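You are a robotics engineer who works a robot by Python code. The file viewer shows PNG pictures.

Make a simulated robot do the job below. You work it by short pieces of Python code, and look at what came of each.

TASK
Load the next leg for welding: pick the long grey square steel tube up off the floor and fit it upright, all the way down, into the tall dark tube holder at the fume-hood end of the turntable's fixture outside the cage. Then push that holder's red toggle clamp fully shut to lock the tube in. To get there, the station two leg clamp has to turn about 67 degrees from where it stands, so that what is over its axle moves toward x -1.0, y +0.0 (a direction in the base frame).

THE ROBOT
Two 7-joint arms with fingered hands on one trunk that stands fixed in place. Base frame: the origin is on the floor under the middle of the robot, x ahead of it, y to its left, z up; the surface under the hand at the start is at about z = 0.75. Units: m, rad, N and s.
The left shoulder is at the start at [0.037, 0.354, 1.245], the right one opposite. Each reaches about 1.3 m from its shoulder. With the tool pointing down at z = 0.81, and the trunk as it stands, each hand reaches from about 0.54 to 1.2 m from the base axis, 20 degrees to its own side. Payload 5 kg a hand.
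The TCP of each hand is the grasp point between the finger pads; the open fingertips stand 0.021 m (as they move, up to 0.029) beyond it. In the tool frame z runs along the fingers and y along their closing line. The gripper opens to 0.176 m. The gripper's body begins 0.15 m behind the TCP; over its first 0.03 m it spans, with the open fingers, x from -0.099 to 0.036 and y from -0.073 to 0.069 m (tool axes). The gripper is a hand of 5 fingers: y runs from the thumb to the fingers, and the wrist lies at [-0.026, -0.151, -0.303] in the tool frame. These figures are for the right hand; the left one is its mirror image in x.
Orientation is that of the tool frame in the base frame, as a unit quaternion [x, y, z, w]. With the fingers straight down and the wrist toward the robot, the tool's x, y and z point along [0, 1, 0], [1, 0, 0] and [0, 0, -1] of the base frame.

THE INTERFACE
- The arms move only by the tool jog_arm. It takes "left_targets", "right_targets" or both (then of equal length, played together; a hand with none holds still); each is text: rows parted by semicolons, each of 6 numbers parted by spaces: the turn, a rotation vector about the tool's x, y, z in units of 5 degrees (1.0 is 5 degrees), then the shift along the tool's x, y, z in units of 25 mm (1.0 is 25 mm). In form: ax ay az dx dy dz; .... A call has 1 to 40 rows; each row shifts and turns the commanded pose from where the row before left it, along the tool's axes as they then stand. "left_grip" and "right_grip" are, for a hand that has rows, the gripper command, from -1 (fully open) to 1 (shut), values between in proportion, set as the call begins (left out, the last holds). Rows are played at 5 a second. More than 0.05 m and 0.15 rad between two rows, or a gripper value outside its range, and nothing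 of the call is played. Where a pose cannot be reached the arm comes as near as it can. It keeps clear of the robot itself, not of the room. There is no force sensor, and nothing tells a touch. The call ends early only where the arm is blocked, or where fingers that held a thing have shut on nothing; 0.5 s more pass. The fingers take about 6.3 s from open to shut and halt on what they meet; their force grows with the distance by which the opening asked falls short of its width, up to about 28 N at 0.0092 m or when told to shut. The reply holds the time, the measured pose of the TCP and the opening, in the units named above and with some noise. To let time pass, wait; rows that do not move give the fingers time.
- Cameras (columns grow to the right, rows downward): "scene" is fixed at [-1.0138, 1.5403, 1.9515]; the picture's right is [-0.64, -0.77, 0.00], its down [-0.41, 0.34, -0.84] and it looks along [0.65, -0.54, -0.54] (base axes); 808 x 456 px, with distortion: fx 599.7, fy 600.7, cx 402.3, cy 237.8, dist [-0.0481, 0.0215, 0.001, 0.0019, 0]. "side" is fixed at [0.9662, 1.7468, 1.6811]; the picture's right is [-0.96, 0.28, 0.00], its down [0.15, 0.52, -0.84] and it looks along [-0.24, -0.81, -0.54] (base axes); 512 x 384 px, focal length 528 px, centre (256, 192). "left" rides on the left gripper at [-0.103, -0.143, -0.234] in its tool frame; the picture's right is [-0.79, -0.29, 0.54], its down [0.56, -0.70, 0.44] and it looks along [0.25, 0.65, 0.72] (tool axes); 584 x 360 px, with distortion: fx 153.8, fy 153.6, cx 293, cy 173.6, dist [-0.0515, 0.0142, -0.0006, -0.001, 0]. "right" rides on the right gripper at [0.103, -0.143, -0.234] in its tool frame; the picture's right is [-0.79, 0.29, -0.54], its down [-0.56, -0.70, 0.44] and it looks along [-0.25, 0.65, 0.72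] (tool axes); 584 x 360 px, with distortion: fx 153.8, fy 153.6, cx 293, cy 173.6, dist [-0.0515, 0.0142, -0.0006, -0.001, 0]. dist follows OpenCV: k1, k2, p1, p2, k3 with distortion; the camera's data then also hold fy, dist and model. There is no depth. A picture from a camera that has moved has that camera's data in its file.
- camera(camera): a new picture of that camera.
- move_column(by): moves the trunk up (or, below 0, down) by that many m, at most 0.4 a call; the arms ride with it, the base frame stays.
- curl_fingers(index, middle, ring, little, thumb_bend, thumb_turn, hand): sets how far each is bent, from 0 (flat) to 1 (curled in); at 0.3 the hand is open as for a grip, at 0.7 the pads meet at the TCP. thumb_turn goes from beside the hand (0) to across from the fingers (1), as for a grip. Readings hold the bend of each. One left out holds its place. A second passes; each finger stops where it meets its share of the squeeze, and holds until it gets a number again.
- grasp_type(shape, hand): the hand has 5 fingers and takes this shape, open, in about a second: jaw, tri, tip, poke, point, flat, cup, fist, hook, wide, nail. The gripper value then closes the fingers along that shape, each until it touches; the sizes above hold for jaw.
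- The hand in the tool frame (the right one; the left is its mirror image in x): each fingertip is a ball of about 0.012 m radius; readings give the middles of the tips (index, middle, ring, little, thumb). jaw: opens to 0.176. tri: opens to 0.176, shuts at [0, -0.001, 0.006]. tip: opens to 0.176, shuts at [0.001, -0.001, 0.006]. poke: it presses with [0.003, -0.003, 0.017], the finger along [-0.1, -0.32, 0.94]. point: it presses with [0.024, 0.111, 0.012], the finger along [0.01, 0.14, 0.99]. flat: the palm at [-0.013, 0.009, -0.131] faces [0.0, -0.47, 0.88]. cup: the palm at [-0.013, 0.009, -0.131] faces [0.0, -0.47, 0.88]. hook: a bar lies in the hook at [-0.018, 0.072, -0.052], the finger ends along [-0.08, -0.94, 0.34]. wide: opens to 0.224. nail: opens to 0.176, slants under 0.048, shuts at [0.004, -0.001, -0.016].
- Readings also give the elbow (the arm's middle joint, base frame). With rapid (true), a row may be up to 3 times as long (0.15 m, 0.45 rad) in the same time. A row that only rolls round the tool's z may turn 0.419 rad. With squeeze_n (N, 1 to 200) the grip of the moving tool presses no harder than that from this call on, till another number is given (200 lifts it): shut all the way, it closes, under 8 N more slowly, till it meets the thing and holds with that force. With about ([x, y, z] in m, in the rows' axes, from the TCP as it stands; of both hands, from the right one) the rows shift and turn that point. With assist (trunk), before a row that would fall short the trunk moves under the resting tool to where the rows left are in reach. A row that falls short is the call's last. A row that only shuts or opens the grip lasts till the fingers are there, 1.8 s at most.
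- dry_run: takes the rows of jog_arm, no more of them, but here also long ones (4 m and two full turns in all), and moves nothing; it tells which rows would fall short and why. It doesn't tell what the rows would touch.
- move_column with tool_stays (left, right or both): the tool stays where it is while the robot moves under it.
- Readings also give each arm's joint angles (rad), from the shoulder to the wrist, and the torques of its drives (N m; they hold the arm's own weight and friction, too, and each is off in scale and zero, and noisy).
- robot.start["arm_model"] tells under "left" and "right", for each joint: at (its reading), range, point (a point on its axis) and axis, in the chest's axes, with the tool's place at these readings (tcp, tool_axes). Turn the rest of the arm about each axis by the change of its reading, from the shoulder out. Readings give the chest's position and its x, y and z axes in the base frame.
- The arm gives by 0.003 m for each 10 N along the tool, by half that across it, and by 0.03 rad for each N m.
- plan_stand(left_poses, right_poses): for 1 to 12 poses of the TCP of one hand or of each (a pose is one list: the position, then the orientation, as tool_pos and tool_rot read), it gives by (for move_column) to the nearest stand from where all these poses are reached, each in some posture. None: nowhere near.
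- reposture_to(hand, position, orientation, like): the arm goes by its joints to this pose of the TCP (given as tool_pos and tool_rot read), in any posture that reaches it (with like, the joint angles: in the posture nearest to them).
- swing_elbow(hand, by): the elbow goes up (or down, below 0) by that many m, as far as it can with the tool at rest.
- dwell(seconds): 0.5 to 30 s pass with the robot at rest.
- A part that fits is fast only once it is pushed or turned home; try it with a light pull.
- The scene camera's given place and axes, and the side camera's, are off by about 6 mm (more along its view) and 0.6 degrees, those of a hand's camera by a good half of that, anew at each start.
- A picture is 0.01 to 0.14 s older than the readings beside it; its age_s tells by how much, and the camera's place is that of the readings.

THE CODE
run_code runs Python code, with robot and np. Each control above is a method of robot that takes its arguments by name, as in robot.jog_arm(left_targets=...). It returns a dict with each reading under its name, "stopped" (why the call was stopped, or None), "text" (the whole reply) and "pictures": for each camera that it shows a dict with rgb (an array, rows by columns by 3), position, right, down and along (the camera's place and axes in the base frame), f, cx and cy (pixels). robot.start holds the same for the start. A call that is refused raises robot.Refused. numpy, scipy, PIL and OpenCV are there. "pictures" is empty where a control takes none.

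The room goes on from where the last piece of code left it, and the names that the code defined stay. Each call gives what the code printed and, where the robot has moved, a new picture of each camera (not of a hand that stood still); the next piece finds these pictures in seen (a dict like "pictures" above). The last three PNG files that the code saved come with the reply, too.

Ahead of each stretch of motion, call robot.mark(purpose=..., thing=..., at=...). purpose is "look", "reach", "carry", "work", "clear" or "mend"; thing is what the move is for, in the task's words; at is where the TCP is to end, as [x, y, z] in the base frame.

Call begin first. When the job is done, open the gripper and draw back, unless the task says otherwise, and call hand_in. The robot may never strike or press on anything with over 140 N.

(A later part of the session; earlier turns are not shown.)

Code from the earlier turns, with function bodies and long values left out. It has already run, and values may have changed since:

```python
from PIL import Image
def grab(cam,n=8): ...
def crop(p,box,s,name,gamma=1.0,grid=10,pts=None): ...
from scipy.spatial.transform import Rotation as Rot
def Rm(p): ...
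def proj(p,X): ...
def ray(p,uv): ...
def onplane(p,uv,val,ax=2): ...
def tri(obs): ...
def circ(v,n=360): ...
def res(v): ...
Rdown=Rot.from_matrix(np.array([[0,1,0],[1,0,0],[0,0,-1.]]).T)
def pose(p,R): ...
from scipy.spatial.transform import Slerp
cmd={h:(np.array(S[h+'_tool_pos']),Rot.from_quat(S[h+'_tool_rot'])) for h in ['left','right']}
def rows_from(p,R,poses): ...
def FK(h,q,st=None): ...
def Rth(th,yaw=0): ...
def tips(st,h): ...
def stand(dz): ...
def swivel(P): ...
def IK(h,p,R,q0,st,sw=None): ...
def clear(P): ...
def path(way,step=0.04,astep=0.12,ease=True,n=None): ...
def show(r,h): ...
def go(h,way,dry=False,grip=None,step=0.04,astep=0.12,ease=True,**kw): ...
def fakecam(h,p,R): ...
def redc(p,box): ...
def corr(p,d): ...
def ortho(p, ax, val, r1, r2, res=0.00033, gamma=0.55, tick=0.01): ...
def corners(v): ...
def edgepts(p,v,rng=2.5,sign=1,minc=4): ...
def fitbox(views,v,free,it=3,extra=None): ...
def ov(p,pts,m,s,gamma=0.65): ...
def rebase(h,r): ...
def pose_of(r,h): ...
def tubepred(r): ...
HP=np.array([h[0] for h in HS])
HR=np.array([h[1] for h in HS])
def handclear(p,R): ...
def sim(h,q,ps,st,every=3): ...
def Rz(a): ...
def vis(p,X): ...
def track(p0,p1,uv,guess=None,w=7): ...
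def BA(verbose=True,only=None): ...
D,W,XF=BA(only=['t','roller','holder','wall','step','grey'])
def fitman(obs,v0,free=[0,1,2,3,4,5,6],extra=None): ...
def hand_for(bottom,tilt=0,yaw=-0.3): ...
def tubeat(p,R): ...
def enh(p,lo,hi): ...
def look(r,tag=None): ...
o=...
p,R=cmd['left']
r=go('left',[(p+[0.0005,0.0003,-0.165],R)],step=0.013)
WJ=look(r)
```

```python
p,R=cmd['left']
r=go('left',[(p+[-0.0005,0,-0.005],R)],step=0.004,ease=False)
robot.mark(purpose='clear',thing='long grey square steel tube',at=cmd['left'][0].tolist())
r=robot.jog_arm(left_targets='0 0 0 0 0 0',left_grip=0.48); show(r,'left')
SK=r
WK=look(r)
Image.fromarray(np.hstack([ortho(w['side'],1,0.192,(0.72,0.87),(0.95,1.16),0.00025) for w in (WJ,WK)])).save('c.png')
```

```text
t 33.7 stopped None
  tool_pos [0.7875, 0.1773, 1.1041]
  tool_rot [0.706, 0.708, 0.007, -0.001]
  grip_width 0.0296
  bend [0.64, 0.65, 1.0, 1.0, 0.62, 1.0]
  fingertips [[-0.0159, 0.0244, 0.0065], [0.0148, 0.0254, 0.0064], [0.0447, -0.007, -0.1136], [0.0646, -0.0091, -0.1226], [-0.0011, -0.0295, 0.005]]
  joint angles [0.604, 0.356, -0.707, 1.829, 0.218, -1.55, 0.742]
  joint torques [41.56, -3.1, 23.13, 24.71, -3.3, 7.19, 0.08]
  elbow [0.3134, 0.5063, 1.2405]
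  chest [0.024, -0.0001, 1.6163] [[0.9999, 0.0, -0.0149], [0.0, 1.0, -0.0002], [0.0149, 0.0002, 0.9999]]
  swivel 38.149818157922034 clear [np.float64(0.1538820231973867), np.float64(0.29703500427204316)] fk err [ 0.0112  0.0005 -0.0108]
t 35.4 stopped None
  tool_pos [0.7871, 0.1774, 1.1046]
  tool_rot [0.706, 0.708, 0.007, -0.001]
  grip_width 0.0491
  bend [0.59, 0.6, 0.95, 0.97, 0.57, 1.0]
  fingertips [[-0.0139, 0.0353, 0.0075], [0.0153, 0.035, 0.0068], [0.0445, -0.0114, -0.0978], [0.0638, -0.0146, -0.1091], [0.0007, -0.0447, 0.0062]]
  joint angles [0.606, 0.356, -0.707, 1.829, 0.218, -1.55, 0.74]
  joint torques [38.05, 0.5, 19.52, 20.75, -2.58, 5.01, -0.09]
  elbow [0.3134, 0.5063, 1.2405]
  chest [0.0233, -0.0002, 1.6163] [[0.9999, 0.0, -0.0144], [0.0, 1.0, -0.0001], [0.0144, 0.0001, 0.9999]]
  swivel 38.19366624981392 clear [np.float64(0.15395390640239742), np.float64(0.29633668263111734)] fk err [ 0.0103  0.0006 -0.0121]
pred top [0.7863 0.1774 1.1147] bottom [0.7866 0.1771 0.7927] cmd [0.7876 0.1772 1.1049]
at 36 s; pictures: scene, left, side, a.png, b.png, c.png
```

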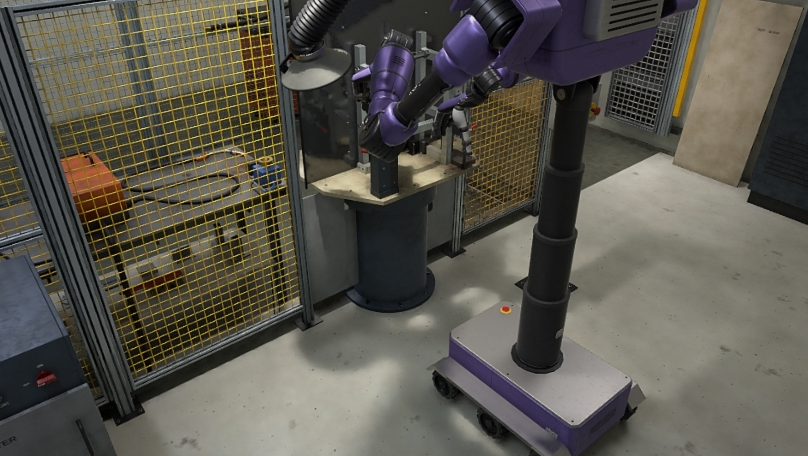

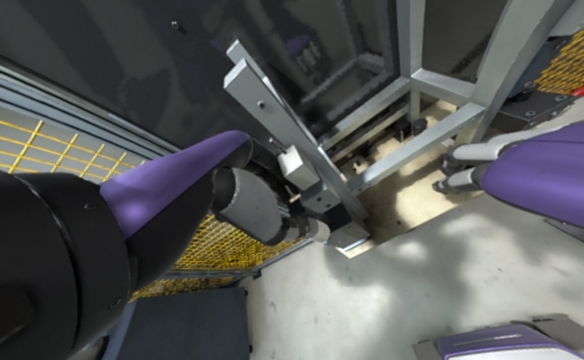

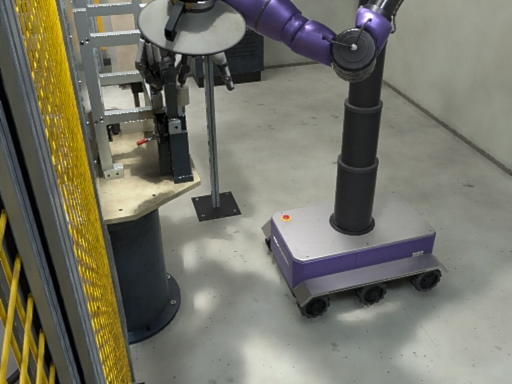

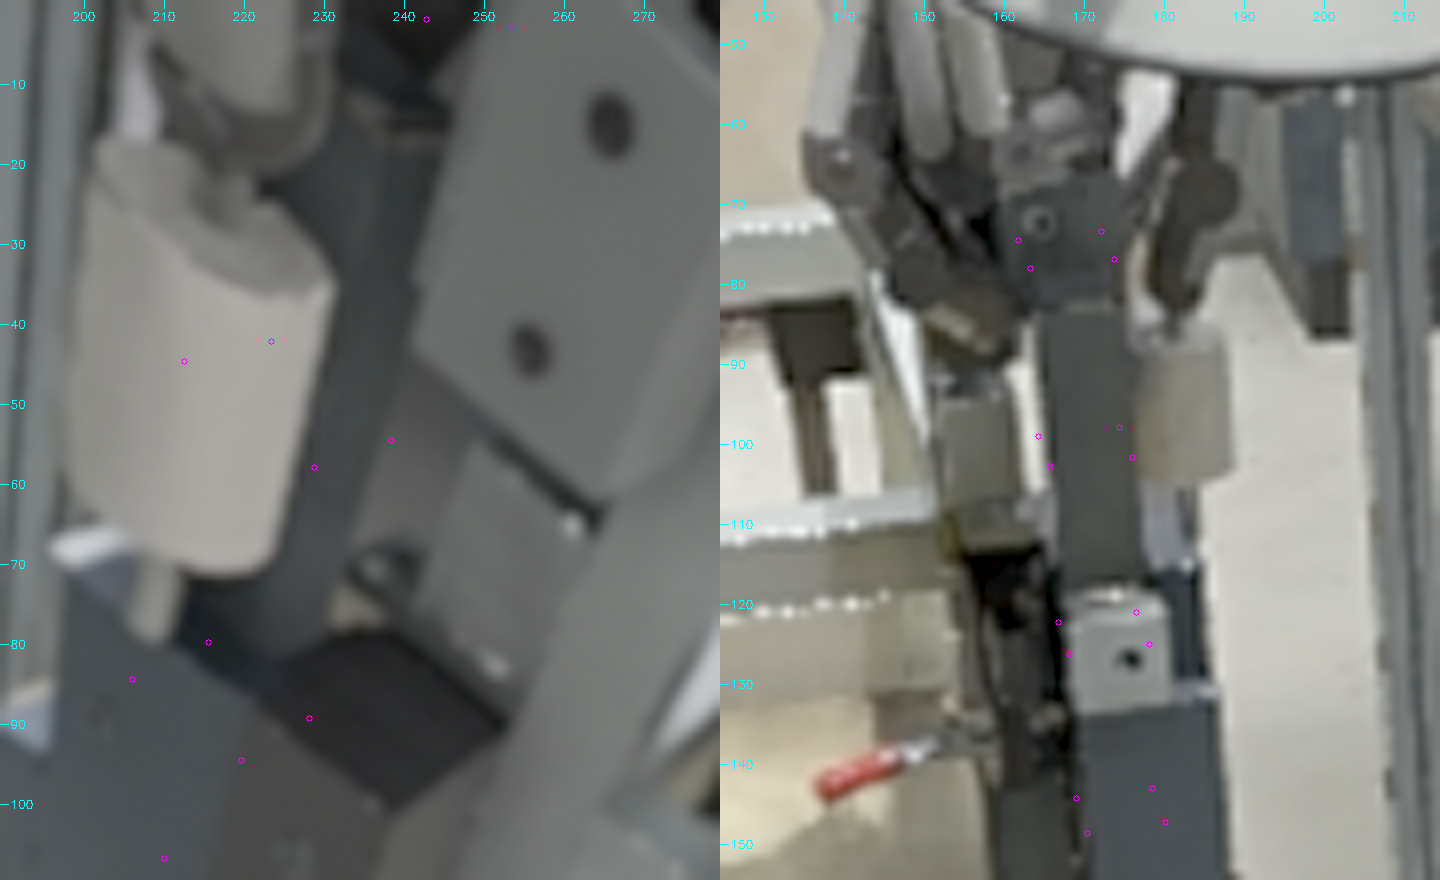

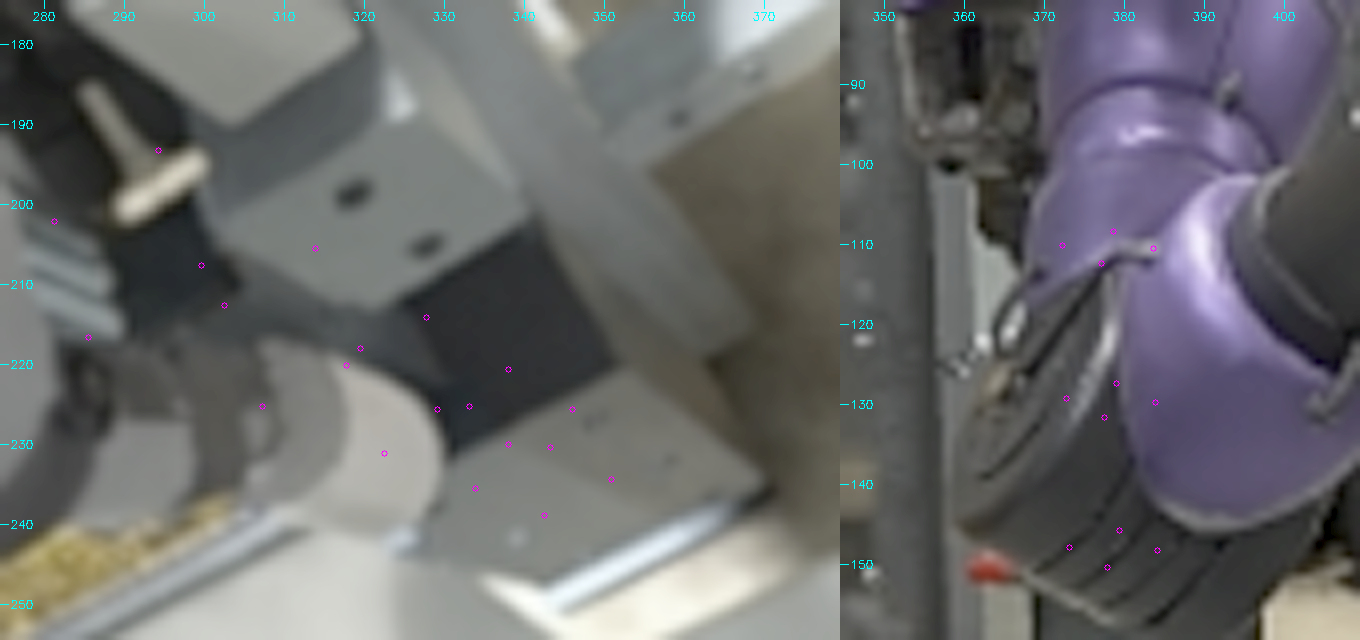

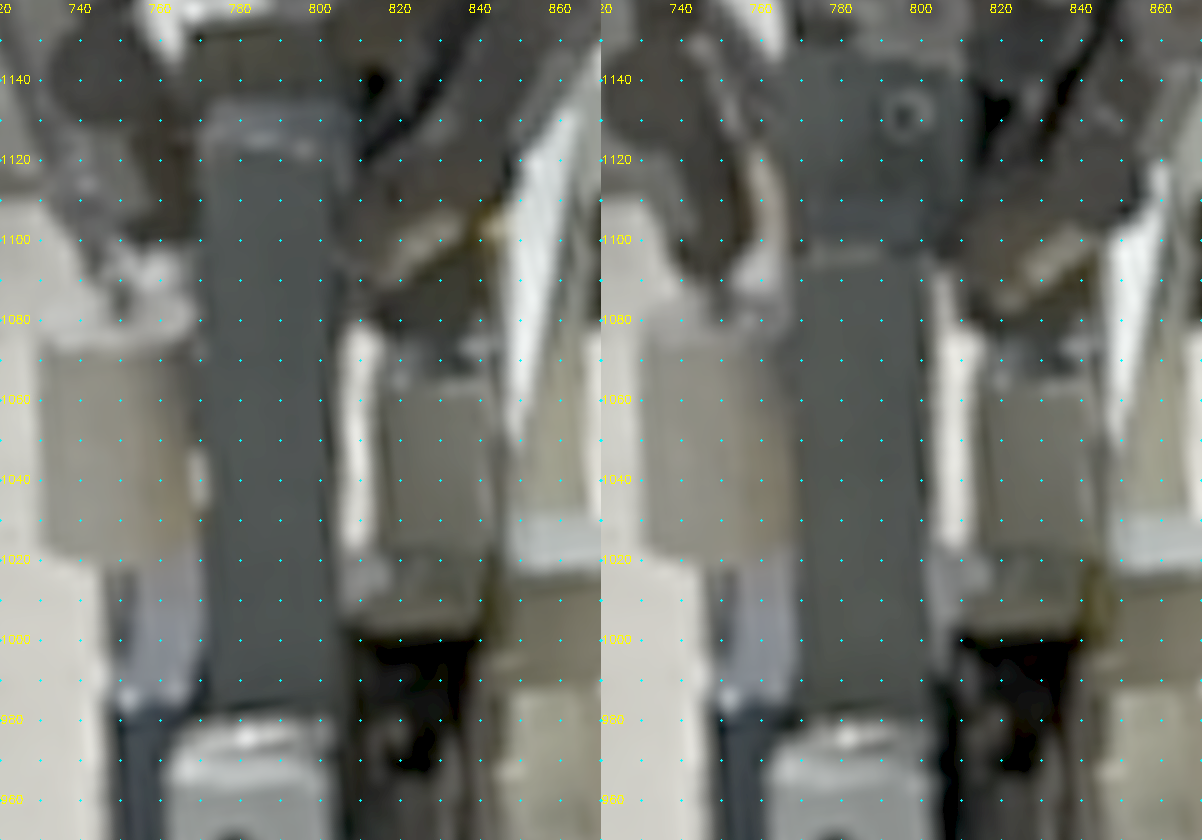

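```python
def redline(p,box,thr=35):
    x0,y0,x1,y1=box; im=p['rgb'][y0:y1,x0:x1].astype(float); w=np.clip(im[...,0]-im[...,1]-thr,0,40)
    yy,xx=np.mgrid[y0:y1,x0:x1]; c=np.array([(w*xx).sum(),(w*yy).sum()])/w.sum()
    d=np.stack([xx-c[0],yy-c[1]],-1).reshape(-1,2); M=(d.T*w.ravel())@d/w.sum(); e,v=np.linalg.eigh(M)
    return c,v[:,1],np.sqrt(e)
cs,ds,es=redline(W['side'],(130,130,152,150)); cl,_,_=redline(W['left'],(376,86,395,101)); cc_,_,_=redline(W['scene'],(356,145,370,157))
red0,e=tri([(W['side'],cs),(W['left'],cl),(W['scene'],cc_)]); print(red0,e)
a,b=onplane(W['side'],cs-5*ds,red0[1],1),onplane(W['side'],cs+5*ds,red0[1],1); print(a,b,np.degrees(np.arctan((a[2]-b[2])/(a[0]-b[0]))))
Image.fromarray(np.vstack([ortho(w,1,red0[1],(0.79,0.93),(0.875,0.955),0.00015,g,0.005) for w,g in ((W['side'],0.7),(WK['side'],0.45))])).save('a.png')
BOX={'holder':[[0.74,0.11,0.75],[0.81,0.218,0.99]],'xwall':[[0.81,0.15,0.75],[0.845,0.199,0.965]],'tube':[[0.77,0.16,0.9],[0.803,0.193,1.092]],'roller':[[0.726,0.157,0.9],[0.768,0.199,1.085]],
'blk':[[0.757,0.09,0.9],[0.84,0.142,1.16]],'blk2':[[0.76,0.09,1.1],[0.81,0.127,1.21]],'frame':[[0.796,0.07,0.75],[1.02,0.112,1.31]],'table':[[0.716,-0.3,0.72],[1.05,0.30,0.75]],'wall':[[1.04,-0.5,0],[1.1,1.5,2]],'handle':[[0.845,0.168,0.893],[0.91,0.184,0.93]]}
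def boxclear(Q,rad,skip=()):
    o={}
    for k,(lo,hi) in BOX.items():
        if k in skip: continue
        o[k]=(np.linalg.norm(np.maximum(0,np.maximum(np.array(lo)-Q,Q-np.array(hi))),axis=1)-rad).min()
    k=min(o,key=o.get); return k,round(float(o[k]),3)
HP2=np.vstack([HP,SK['left_fingertips'],[[-0.005,-0.06,-0.025],[-0.015,-0.06,-0.07],[-0.018,-0.055,-0.12]]]); HR2=np.r_[HR,[0.012]*5,0.016,0.02,0.025]
Rc=Rz(-58)*Rot.from_euler('y',-15,degrees=True)*Rdown
tipT=np.array([-0.025,0.178,-0.04]); fdir=Rc.apply([0,0.88,0.47]); print(fdir)
tip_pre=np.array([0.893,0.176,0.874])-0.02*fdir+[0,0.025,0]
ppre=tip_pre-Rc.apply(tipT); print(ppre)
p,R=cmd['left']
def Ri(t): return Slerp([0,1],Rot.concatenate([R,Rc]))(t)
way3=[(p+[-0.012,0.02,0.016],R),([0.70,0.265,1.08],Ri(0.08)),([0.70,0.33,0.95],Ri(0.45)),([0.76,0.37,0.84],Ri(0.85)),(ppre,Rc)]
ps=go('left',way3,dry=True,step=0.035,astep=0.11)
q=np.array(SK['left_joint angles'])
for pp,RR in ps:
    q,e=IK('left',np.array(pp),RR,q,SK); P=FK('left',q,SK)[0]
    print(np.round(pp,3),np.round(q,2),P[3].round(2),round(swivel(P)),np.round(clear(P),3),handclear(pp,RR),boxclear(RR.apply(HP2)+pp,HR2),round(e,3))
```

```text
[0.8923 0.1772 0.9064] [array([0. , 0.1]), array([-0.2,  0.1]), array([ 0.4, -0.2])]
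[0.8769 0.1772 0.9112] [0.9076 0.1772 0.9023] -16.2594796956743
[ 0.5149 -0.824  -0.2262]
[0.8183 0.3678 0.7938]
17 every row is in reach
left fingertips at the last pose, as now bent (base frame): [[0.824, 0.331, 0.795], [0.85, 0.347, 0.795], [0.836, 0.423, 0.884], [0.849, 0.438, 0.893], [0.798, 0.4, 0.777]]
[0.784 0.184 1.113] [ 0.61  0.37 -0.7   1.84  0.24 -1.57  0.73] [0.32 0.51 1.24] 38 [0.151 0.289] [0.099, 0.167, 0.159] ('tube', 0.009) 0.0
[0.773 0.201 1.121] [ 0.59  0.4  -0.68  1.89  0.26 -1.59  0.73] [0.31 0.53 1.24] 39 [0.147 0.276] [0.082, 0.153, 0.162] ('tube', 0.01) 0.0
[0.748 0.221 1.114] [ 0.54  0.46 -0.66  1.96  0.28 -1.57  0.72] [0.28 0.55 1.24] 40 [0.149 0.272] [0.072, 0.146, 0.151] ('tube', 0.009) 0.0
[0.722 0.239 1.103] [ 0.48  0.51 -0.64  2.03  0.3  -1.54  0.71] [0.26 0.58 1.23] 42 [0.153 0.278] [0.072, 0.15, 0.14] ('roller', 0.015) 0.0
[0.702 0.259 1.086] [ 0.42  0.57 -0.62  2.07  0.31 -1.48  0.7 ] [0.23 0.61 1.23] 44 [0.15  0.286] [0.075, 0.157, 0.136] ('roller', 0.029) 0.0
[0.7   0.28  1.061] [ 0.36  0.64 -0.6   2.05  0.37 -1.33  0.63] [0.2  0.64 1.24] 48 [0.13  0.285] [0.06, 0.155, 0.147] ('roller', 0.044) 0.0
[0.7   0.296 1.032] [ 0.32  0.7  -0.6   2.01  0.44 -1.18  0.54] [0.18 0.66 1.25] 52 [0.118 0.288] [0.051, 0.158, 0.163] ('roller', 0.047) 0.0
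[0.7   0.309 1.001] [ 0.29  0.75 -0.6   1.96  0.5  -1.03  0.45] [0.16 0.68 1.26] 55 [0.118 0.294] [0.053, 0.165, 0.183] ('holder', 0.053) 0.0
[0.7   0.322 0.971] [ 0.27  0.79 -0.62  1.89  0.58 -0.89  0.34] [0.15 0.69 1.27] 59 [0.128 0.306] [0.065, 0.177, 0.21] ('holder', 0.055) 0.0
[0.701 0.334 0.94 ] [ 0.27  0.82 -0.66  1.81  0.7  -0.74  0.19] [0.15 0.7  1.28] 64 [0.143 0.321] [0.083, 0.193, 0.244] ('holder', 0.053) 0.0
[0.71  0.347 0.912] [ 0.32  0.85 -0.73  1.69  0.91 -0.6  -0.04] [0.16 0.71 1.29] 69 [0.158 0.335] [0.099, 0.208, 0.285] ('holder', 0.061) 0.0
[0.725 0.359 0.885] [ 0.36  0.83 -0.77  1.56  1.19 -0.54 -0.39] [0.18 0.71 1.29] 71 [0.175 0.349] [0.117, 0.223, 0.326] ('holder', 0.069) 0.0
[0.745 0.368 0.859] [ 0.38  0.76 -0.72  1.39  1.46 -0.59 -0.79] [0.19 0.68 1.27] 68 [0.193 0.367] [0.137, 0.241, 0.366] ('holder', 0.074) 0.0
[0.765 0.37  0.834] [ 0.41  0.67 -0.66  1.21  1.62 -0.69 -1.12] [0.21 0.65 1.26] 62 [0.21  0.386] [0.158, 0.261, 0.402] ('holder', 0.074) 0.0
[0.791 0.37  0.812] [ 0.48  0.58 -0.63  1.01  1.71 -0.79 -1.34] [0.25 0.61 1.25] 57 [0.219 0.398] [0.179, 0.28, 0.43] ('table', 0.059) 0.0
[0.809 0.369 0.8  ] [ 0.54  0.51 -0.61  0.85  1.75 -0.86 -1.49] [0.28 0.58 1.25] 54 [0.218 0.398] [0.192, 0.292, 0.448] ('table', 0.048) 0.0
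[0.818 0.368 0.794] [ 0.58  0.48 -0.6   0.75  1.76 -0.89 -1.57] [0.3  0.56 1.25] 52 [0.214 0.394] [0.198, 0.298, 0.456] ('table', 0.043) 0.0
at 36 s; pictures: scene, side, a.png
```

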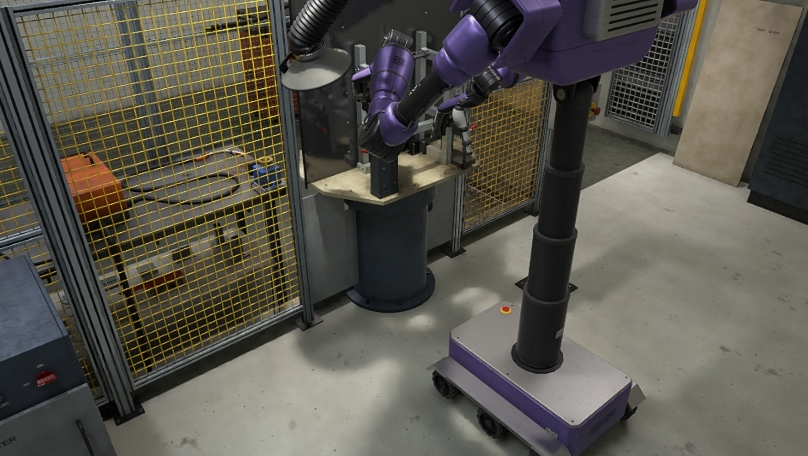

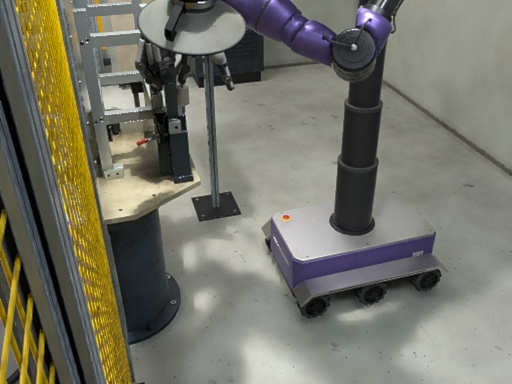

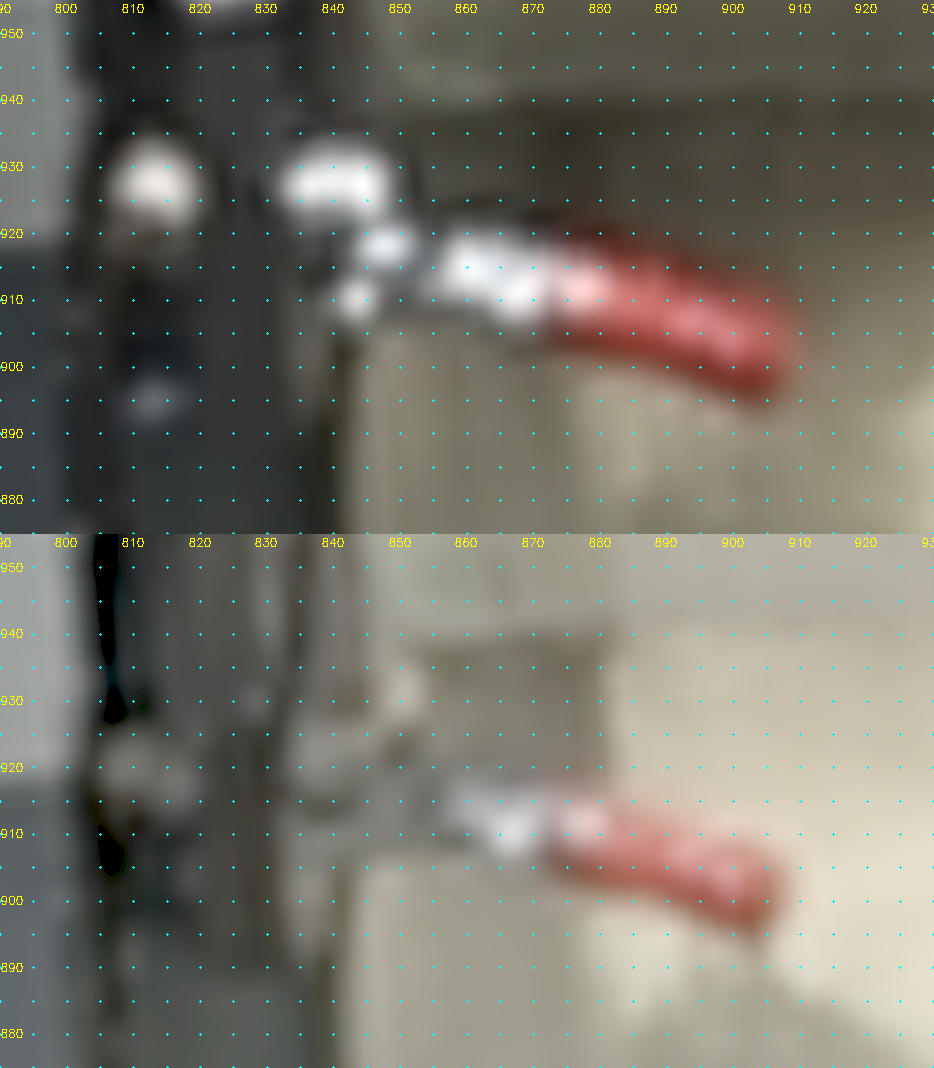

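```python
way3=[(p+[-0.012,0.02,0.017],R),([0.68,0.26,1.075],Ri(0.06)),([0.675,0.32,0.95],Ri(0.40)),([0.75,0.368,0.84],Ri(0.83)),(ppre,Rc)]
ps=go('left',way3,dry=True,step=0.035,astep=0.11)
q=np.array(SK['left_joint angles']); m=[]
for pp,RR in ps:
    q,e=IK('left',np.array(pp),RR,q,SK); P=FK('left',q,SK)[0]; m.append([clear(P)[0],*handclear(pp,RR),boxclear(RR.apply(HP2)+pp,HR2)[1],-e])
m=np.min(m,0); print(m)
assert m[0]>0.125 and m[1]>0.055 and m[4]>0.007 and m[5]>-0.01
robot.mark(purpose='reach',thing='red toggle clamp',at=ppre.tolist())
r=go('left',way3,step=0.035,astep=0.11)
if not r['stopped']:
    r=robot.curl_fingers(index=0.03,middle=0.9,hand='left'); show(r,'left')
SL=r
def look2(r,extra=None):
    I={c:grab(c) for c in ['scene','side','left','right']}
    WI={c:corr(I[c],D[c]) for c in I}; WI['right']=dict(W['rightG'],rgb=I['right']['rgb'])
    T=tips(r,'left'); print('index tip',T[0],'cmd',cmd['left'][0])
    pts=np.vstack([T[:1],[[0.845,0.177,0.918]],[red0]]+([extra] if extra is not None else []))
    c1=ov(WI['left'],pts,40,9,0.55); c2=ov(WI['side'],pts,36,10,0.55)
    Image.fromarray(np.hstack([c1,c2])).save('a.png')
    Image.fromarray(np.hstack([ortho(WI[c],1,0.177,(0.79,0.93),(0.85,1.01),0.0003,0.55) for c in ('side','left','scene')])).save('b.png')
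    return WI
WL=look2(r)
```

```text
18 every row is in reach
left fingertips at the last pose, as now bent (base frame): [[0.824, 0.331, 0.795], [0.85, 0.347, 0.795], [0.836, 0.423, 0.884], [0.849, 0.438, 0.894], [0.799, 0.4, 0.777]]
[ 0.1446  0.075   0.149   0.126   0.008  -0.    ]
t 40.4 stopped None
  tool_pos [0.819, 0.3707, 0.7925]
  tool_rot [0.953, 0.274, 0.036, 0.127]
  grip_width 0.0462
  bend [0.59, 0.6, 0.95, 0.96, 0.59, 1.0]
  fingertips [[-0.0139, 0.0353, 0.0075], [0.0153, 0.035, 0.0068], [0.0447, -0.0118, -0.0966], [0.0632, -0.0154, -0.1079], [-0.0006, -0.0363, 0.0056]]
  joint angles [0.6, 0.522, -0.749, 0.799, 1.897, -0.815, -1.56]
  joint torques [38.75, 17.9, 20.63, 18.77, 3.89, -0.08, -0.33]
  elbow [0.2945, 0.5817, 1.2623]
  chest [0.0231, 0.0012, 1.6154] [[0.9999, -0.0001, -0.0143], [0.0001, 1.0, -0.0001], [0.0143, 0.0001, 0.9999]]
  swivel 60.325254225064775 clear [np.float64(0.2093500884374794), np.float64(0.3899518449350859)] fk err [ 0.0071 -0.0009 -0.0105]
t 41.7 stopped None
  tool_pos [0.8191, 0.3691, 0.793]
  tool_rot [0.953, 0.274, 0.036, 0.126]
  grip_width 0.104
  bend [0.38, 0.76, 0.95, 0.96, 0.59, 1.0]
  fingertips [[-0.0127, 0.082, 0.0083], [0.0172, -0.0053, -0.0131], [0.0447, -0.0118, -0.0966], [0.0632, -0.0154, -0.1079], [-0.0006, -0.0363, 0.0056]]
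  joint angles [0.602, 0.52, -0.749, 0.796, 1.897, -0.817, -1.562]
  joint torques [38.96, 17.81, 20.32, 17.98, 3.93, 0.08, -0.15]
  elbow [0.2959, 0.5812, 1.2632]
  chest [0.0231, 0.0011, 1.6154] [[0.9999, -0.0001, -0.0144], [0.0001, 1.0, -0.0001], [0.0144, 0.0001, 0.9999]]
  swivel 60.224634835305906 clear [np.float64(0.20870106785034132), np.float64(0.38924288427490933)] fk err [ 0.0066 -0.0015 -0.0102]
index tip [0.8515 0.2934 0.8063] cmd [0.8183 0.3678 0.7938]
at 42 s; pictures: scene, left, side, a.png, b.png
```

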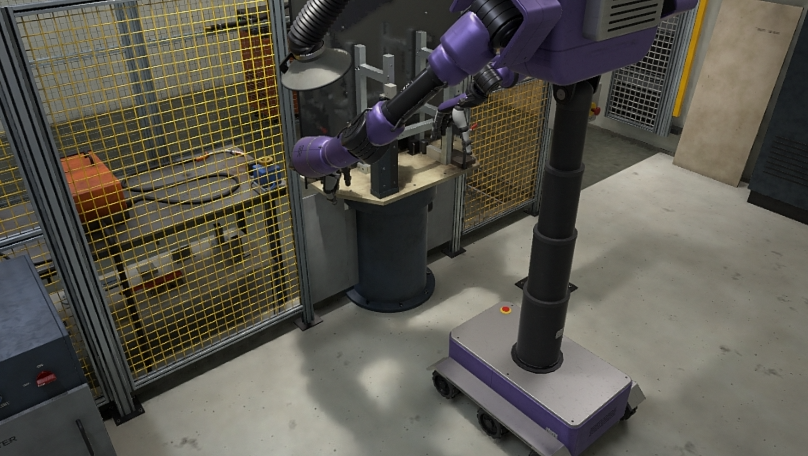

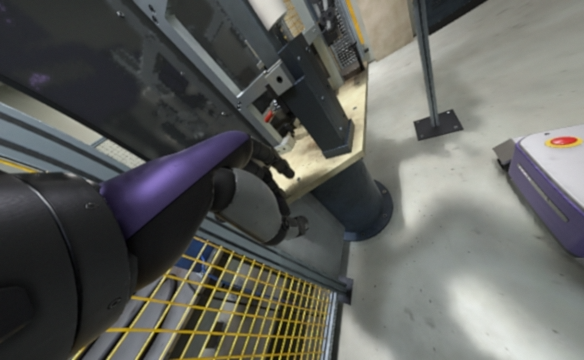

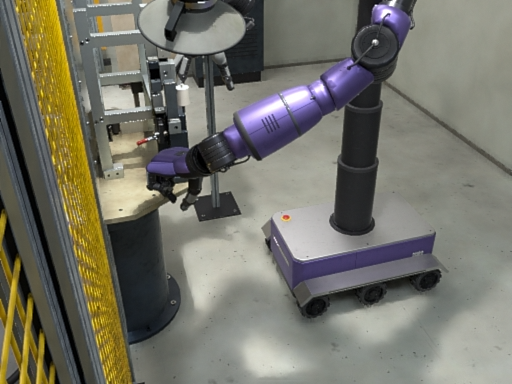

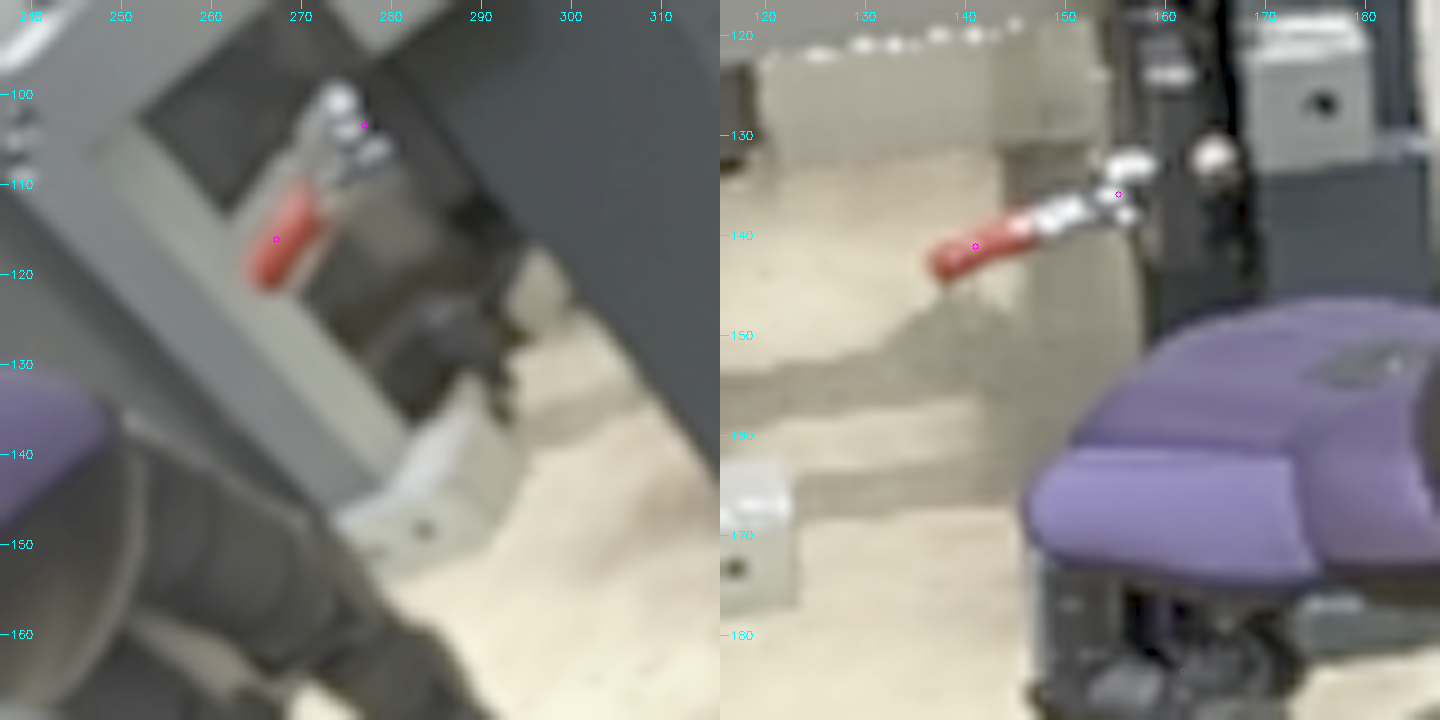

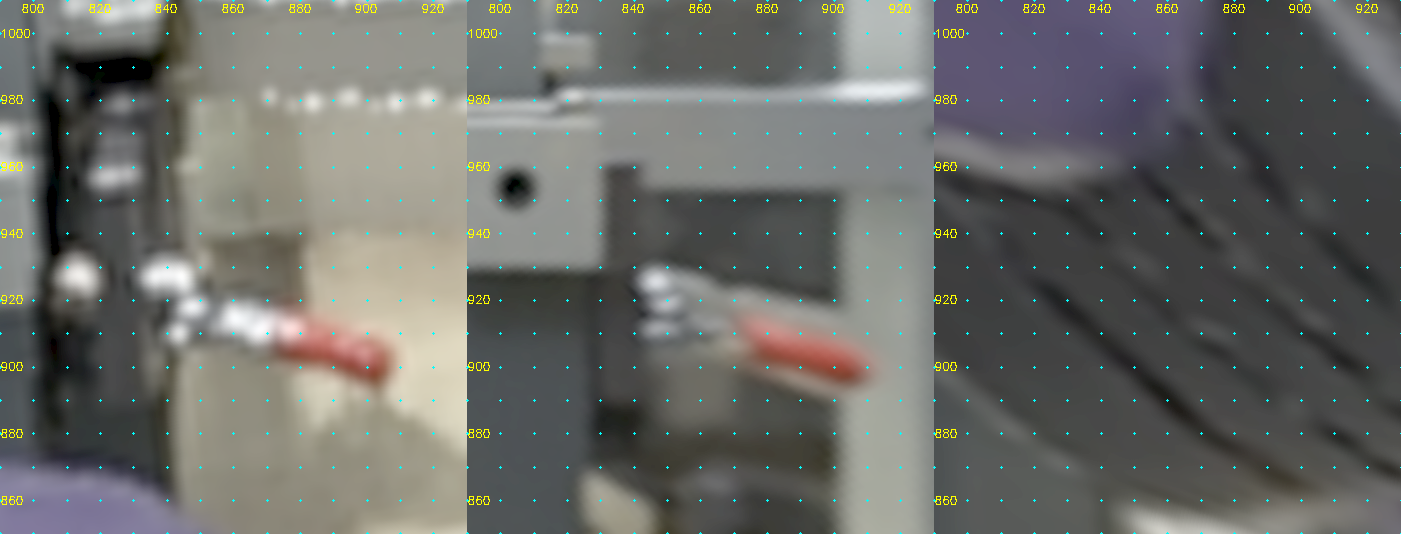

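```python
r=robot.dwell(seconds=1.2); show(r,'left')
SL=r
WL=look2(r)
```

```text
t 42.9 stopped None
  tool_pos [0.8191, 0.369, 0.793]
  tool_rot [0.953, 0.274, 0.036, 0.126]
  grip_width 0.1546
  bend [0.18, 0.84, 0.95, 0.96, 0.49, 1.0]
  fingertips [[-0.017, 0.1322, -0.0094], [0.0162, -0.0287, -0.0429], [0.0447, -0.0118, -0.0966], [0.0632, -0.0154, -0.1079], [-0.0006, -0.0363, 0.0056]]
  joint angles [0.602, 0.52, -0.749, 0.796, 1.897, -0.817, -1.562]
  joint torques [39.28, 18.59, 19.99, 17.64, 3.66, 0.12, -0.03]
  elbow [0.2959, 0.5812, 1.2632]
  chest [0.0232, 0.0011, 1.6154] [[0.9999, -0.0001, -0.0144], [0.0001, 1.0, 0.0], [0.0144, 0.0, 0.9999]]
  swivel 60.23152505771506 clear [np.float64(0.20861066357149183), np.float64(0.3891573216711915)] fk err [ 0.0065 -0.0016 -0.0103]
index tip [0.8712 0.2539 0.8364] cmd [0.8183 0.3678 0.7938]
at 43 s; pictures: scene, left, side, a.png, b.png
```

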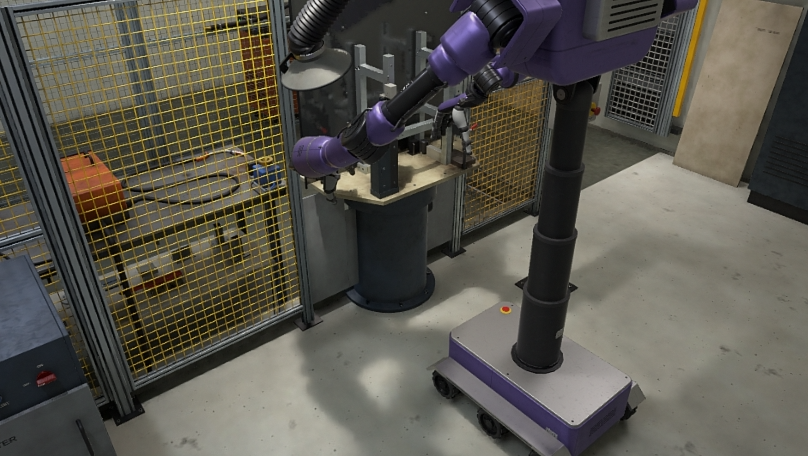

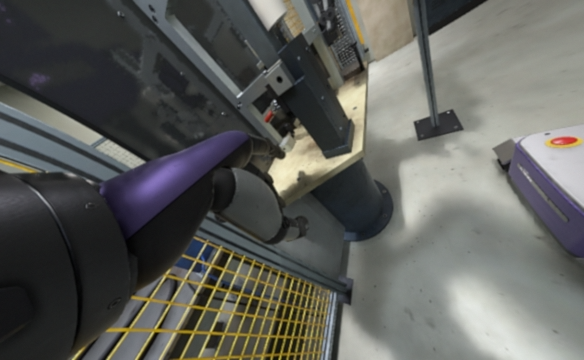

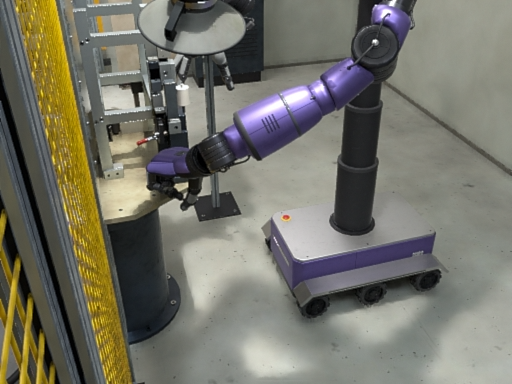

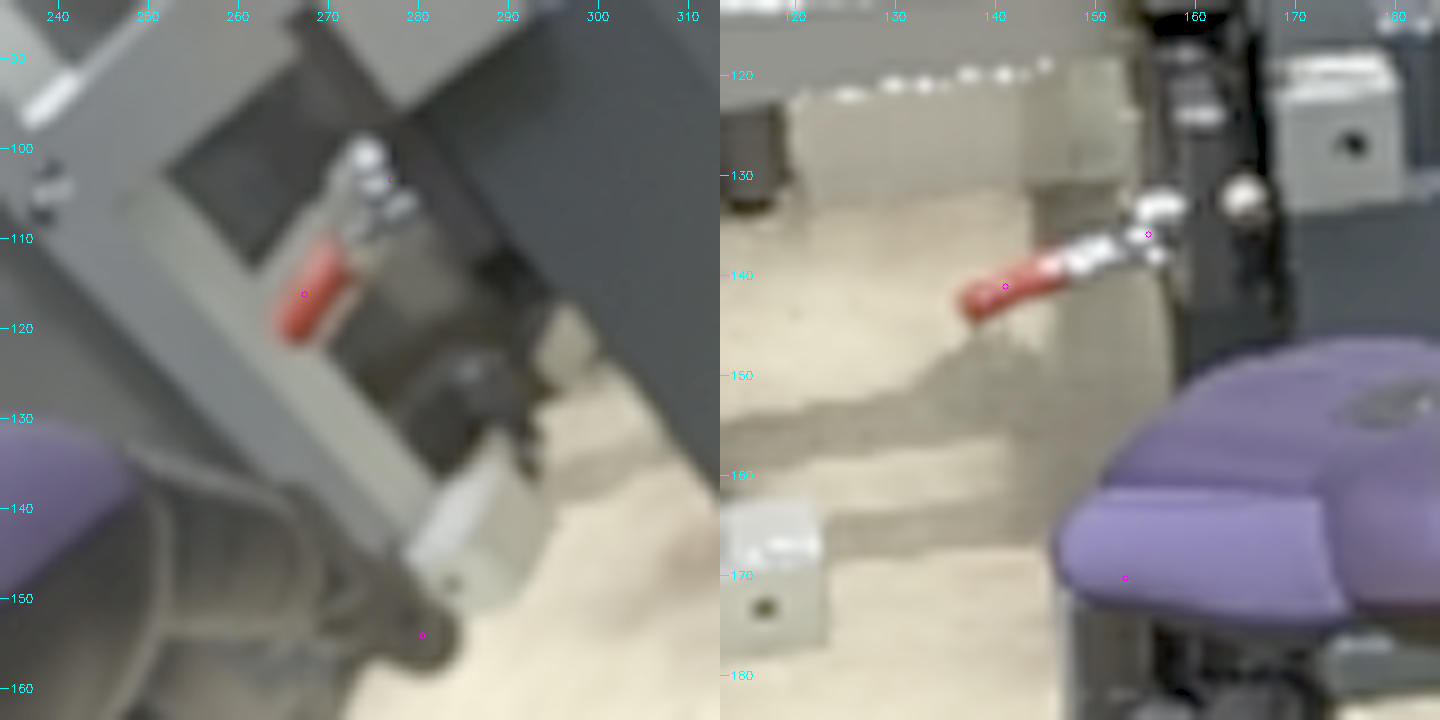

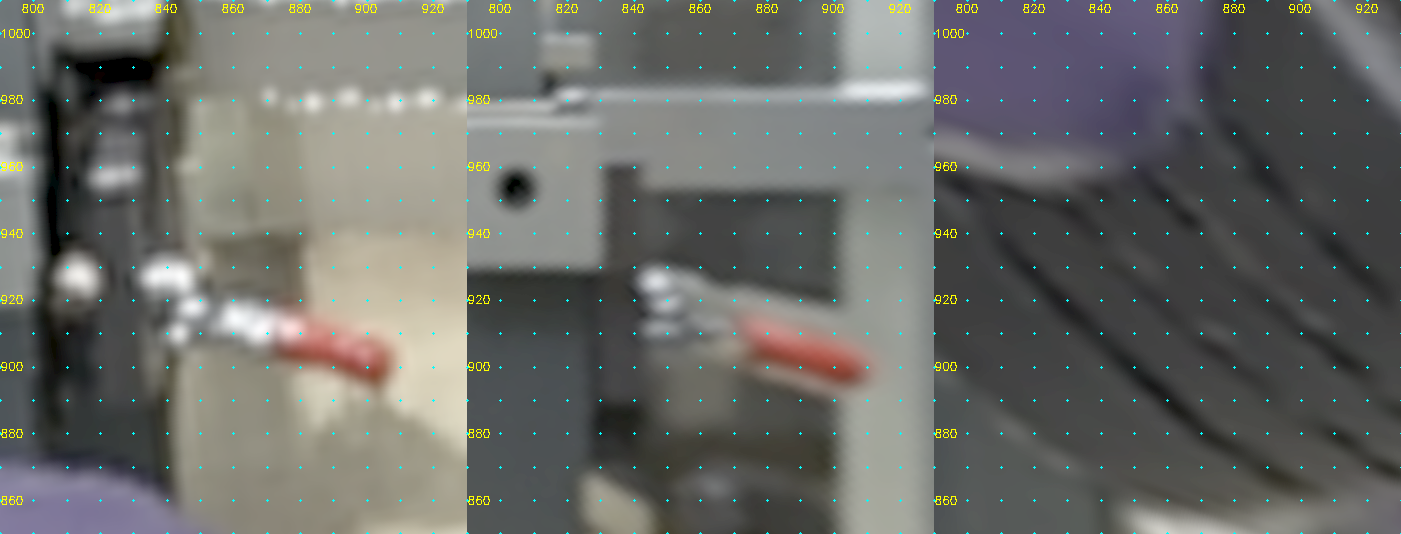

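```python
tipT=np.array([-0.022,0.172,-0.037])
pL_,RL_=pose_of(SL,'left')
tgt=np.array([0.899,0.164,0.866])
d=tgt-(pL_+RL_.apply(tipT)); print(d)
p,R=cmd['left']
ps=go('left',[(p+d,R)],dry=True,step=0.016)
robot.mark(purpose='reach',thing='red toggle clamp',at=(p+d).tolist())
r=go('left',[(p+d,R)],step=0.016)
SM=r
WM=look2(r)
```

```text
[ 0.0154 -0.0607 -0.0074]
6 every row is in reach
left fingertips at the last pose, as now bent (base frame): [[0.885, 0.193, 0.829], [0.827, 0.349, 0.819], [0.851, 0.362, 0.876], [0.864, 0.377, 0.886], [0.816, 0.337, 0.771]]
t 44.6 stopped None
  tool_pos [0.8346, 0.3076, 0.7857]
  tool_rot [0.953, 0.274, 0.035, 0.126]
  grip_width 0.1887
  bend [0.03, 0.89, 0.95, 0.96, 0.59, 1.0]
  fingertips [[-0.0188, 0.1617, -0.0358], [0.016, -0.0249, -0.0661], [0.0447, -0.0118, -0.0966], [0.0632, -0.0154, -0.1079], [-0.0006, -0.0363, 0.0056]]
  joint angles [0.634, 0.454, -0.808, 0.777, 1.878, -0.754, -1.52]
  joint torques [40.14, 12.83, 18.75, 18.57, 3.52, 0.14, 0.08]
  elbow [0.3153, 0.5516, 1.2613]
  chest [0.0231, 0.0014, 1.6158] [[0.9999, -0.0001, -0.0143], [0.0, 1.0, -0.0002], [0.0143, 0.0002, 0.9999]]
  swivel 58.8287975194834 clear [np.float64(0.2033222248411889), np.float64(0.3795226579580332)] fk err [ 0.0065 -0.0009 -0.0113]
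index tip [0.8968 0.1732 0.8622] cmd [0.8337 0.307  0.7864]
at 45 s; pictures: scene, left, side, a.png, b.png
```

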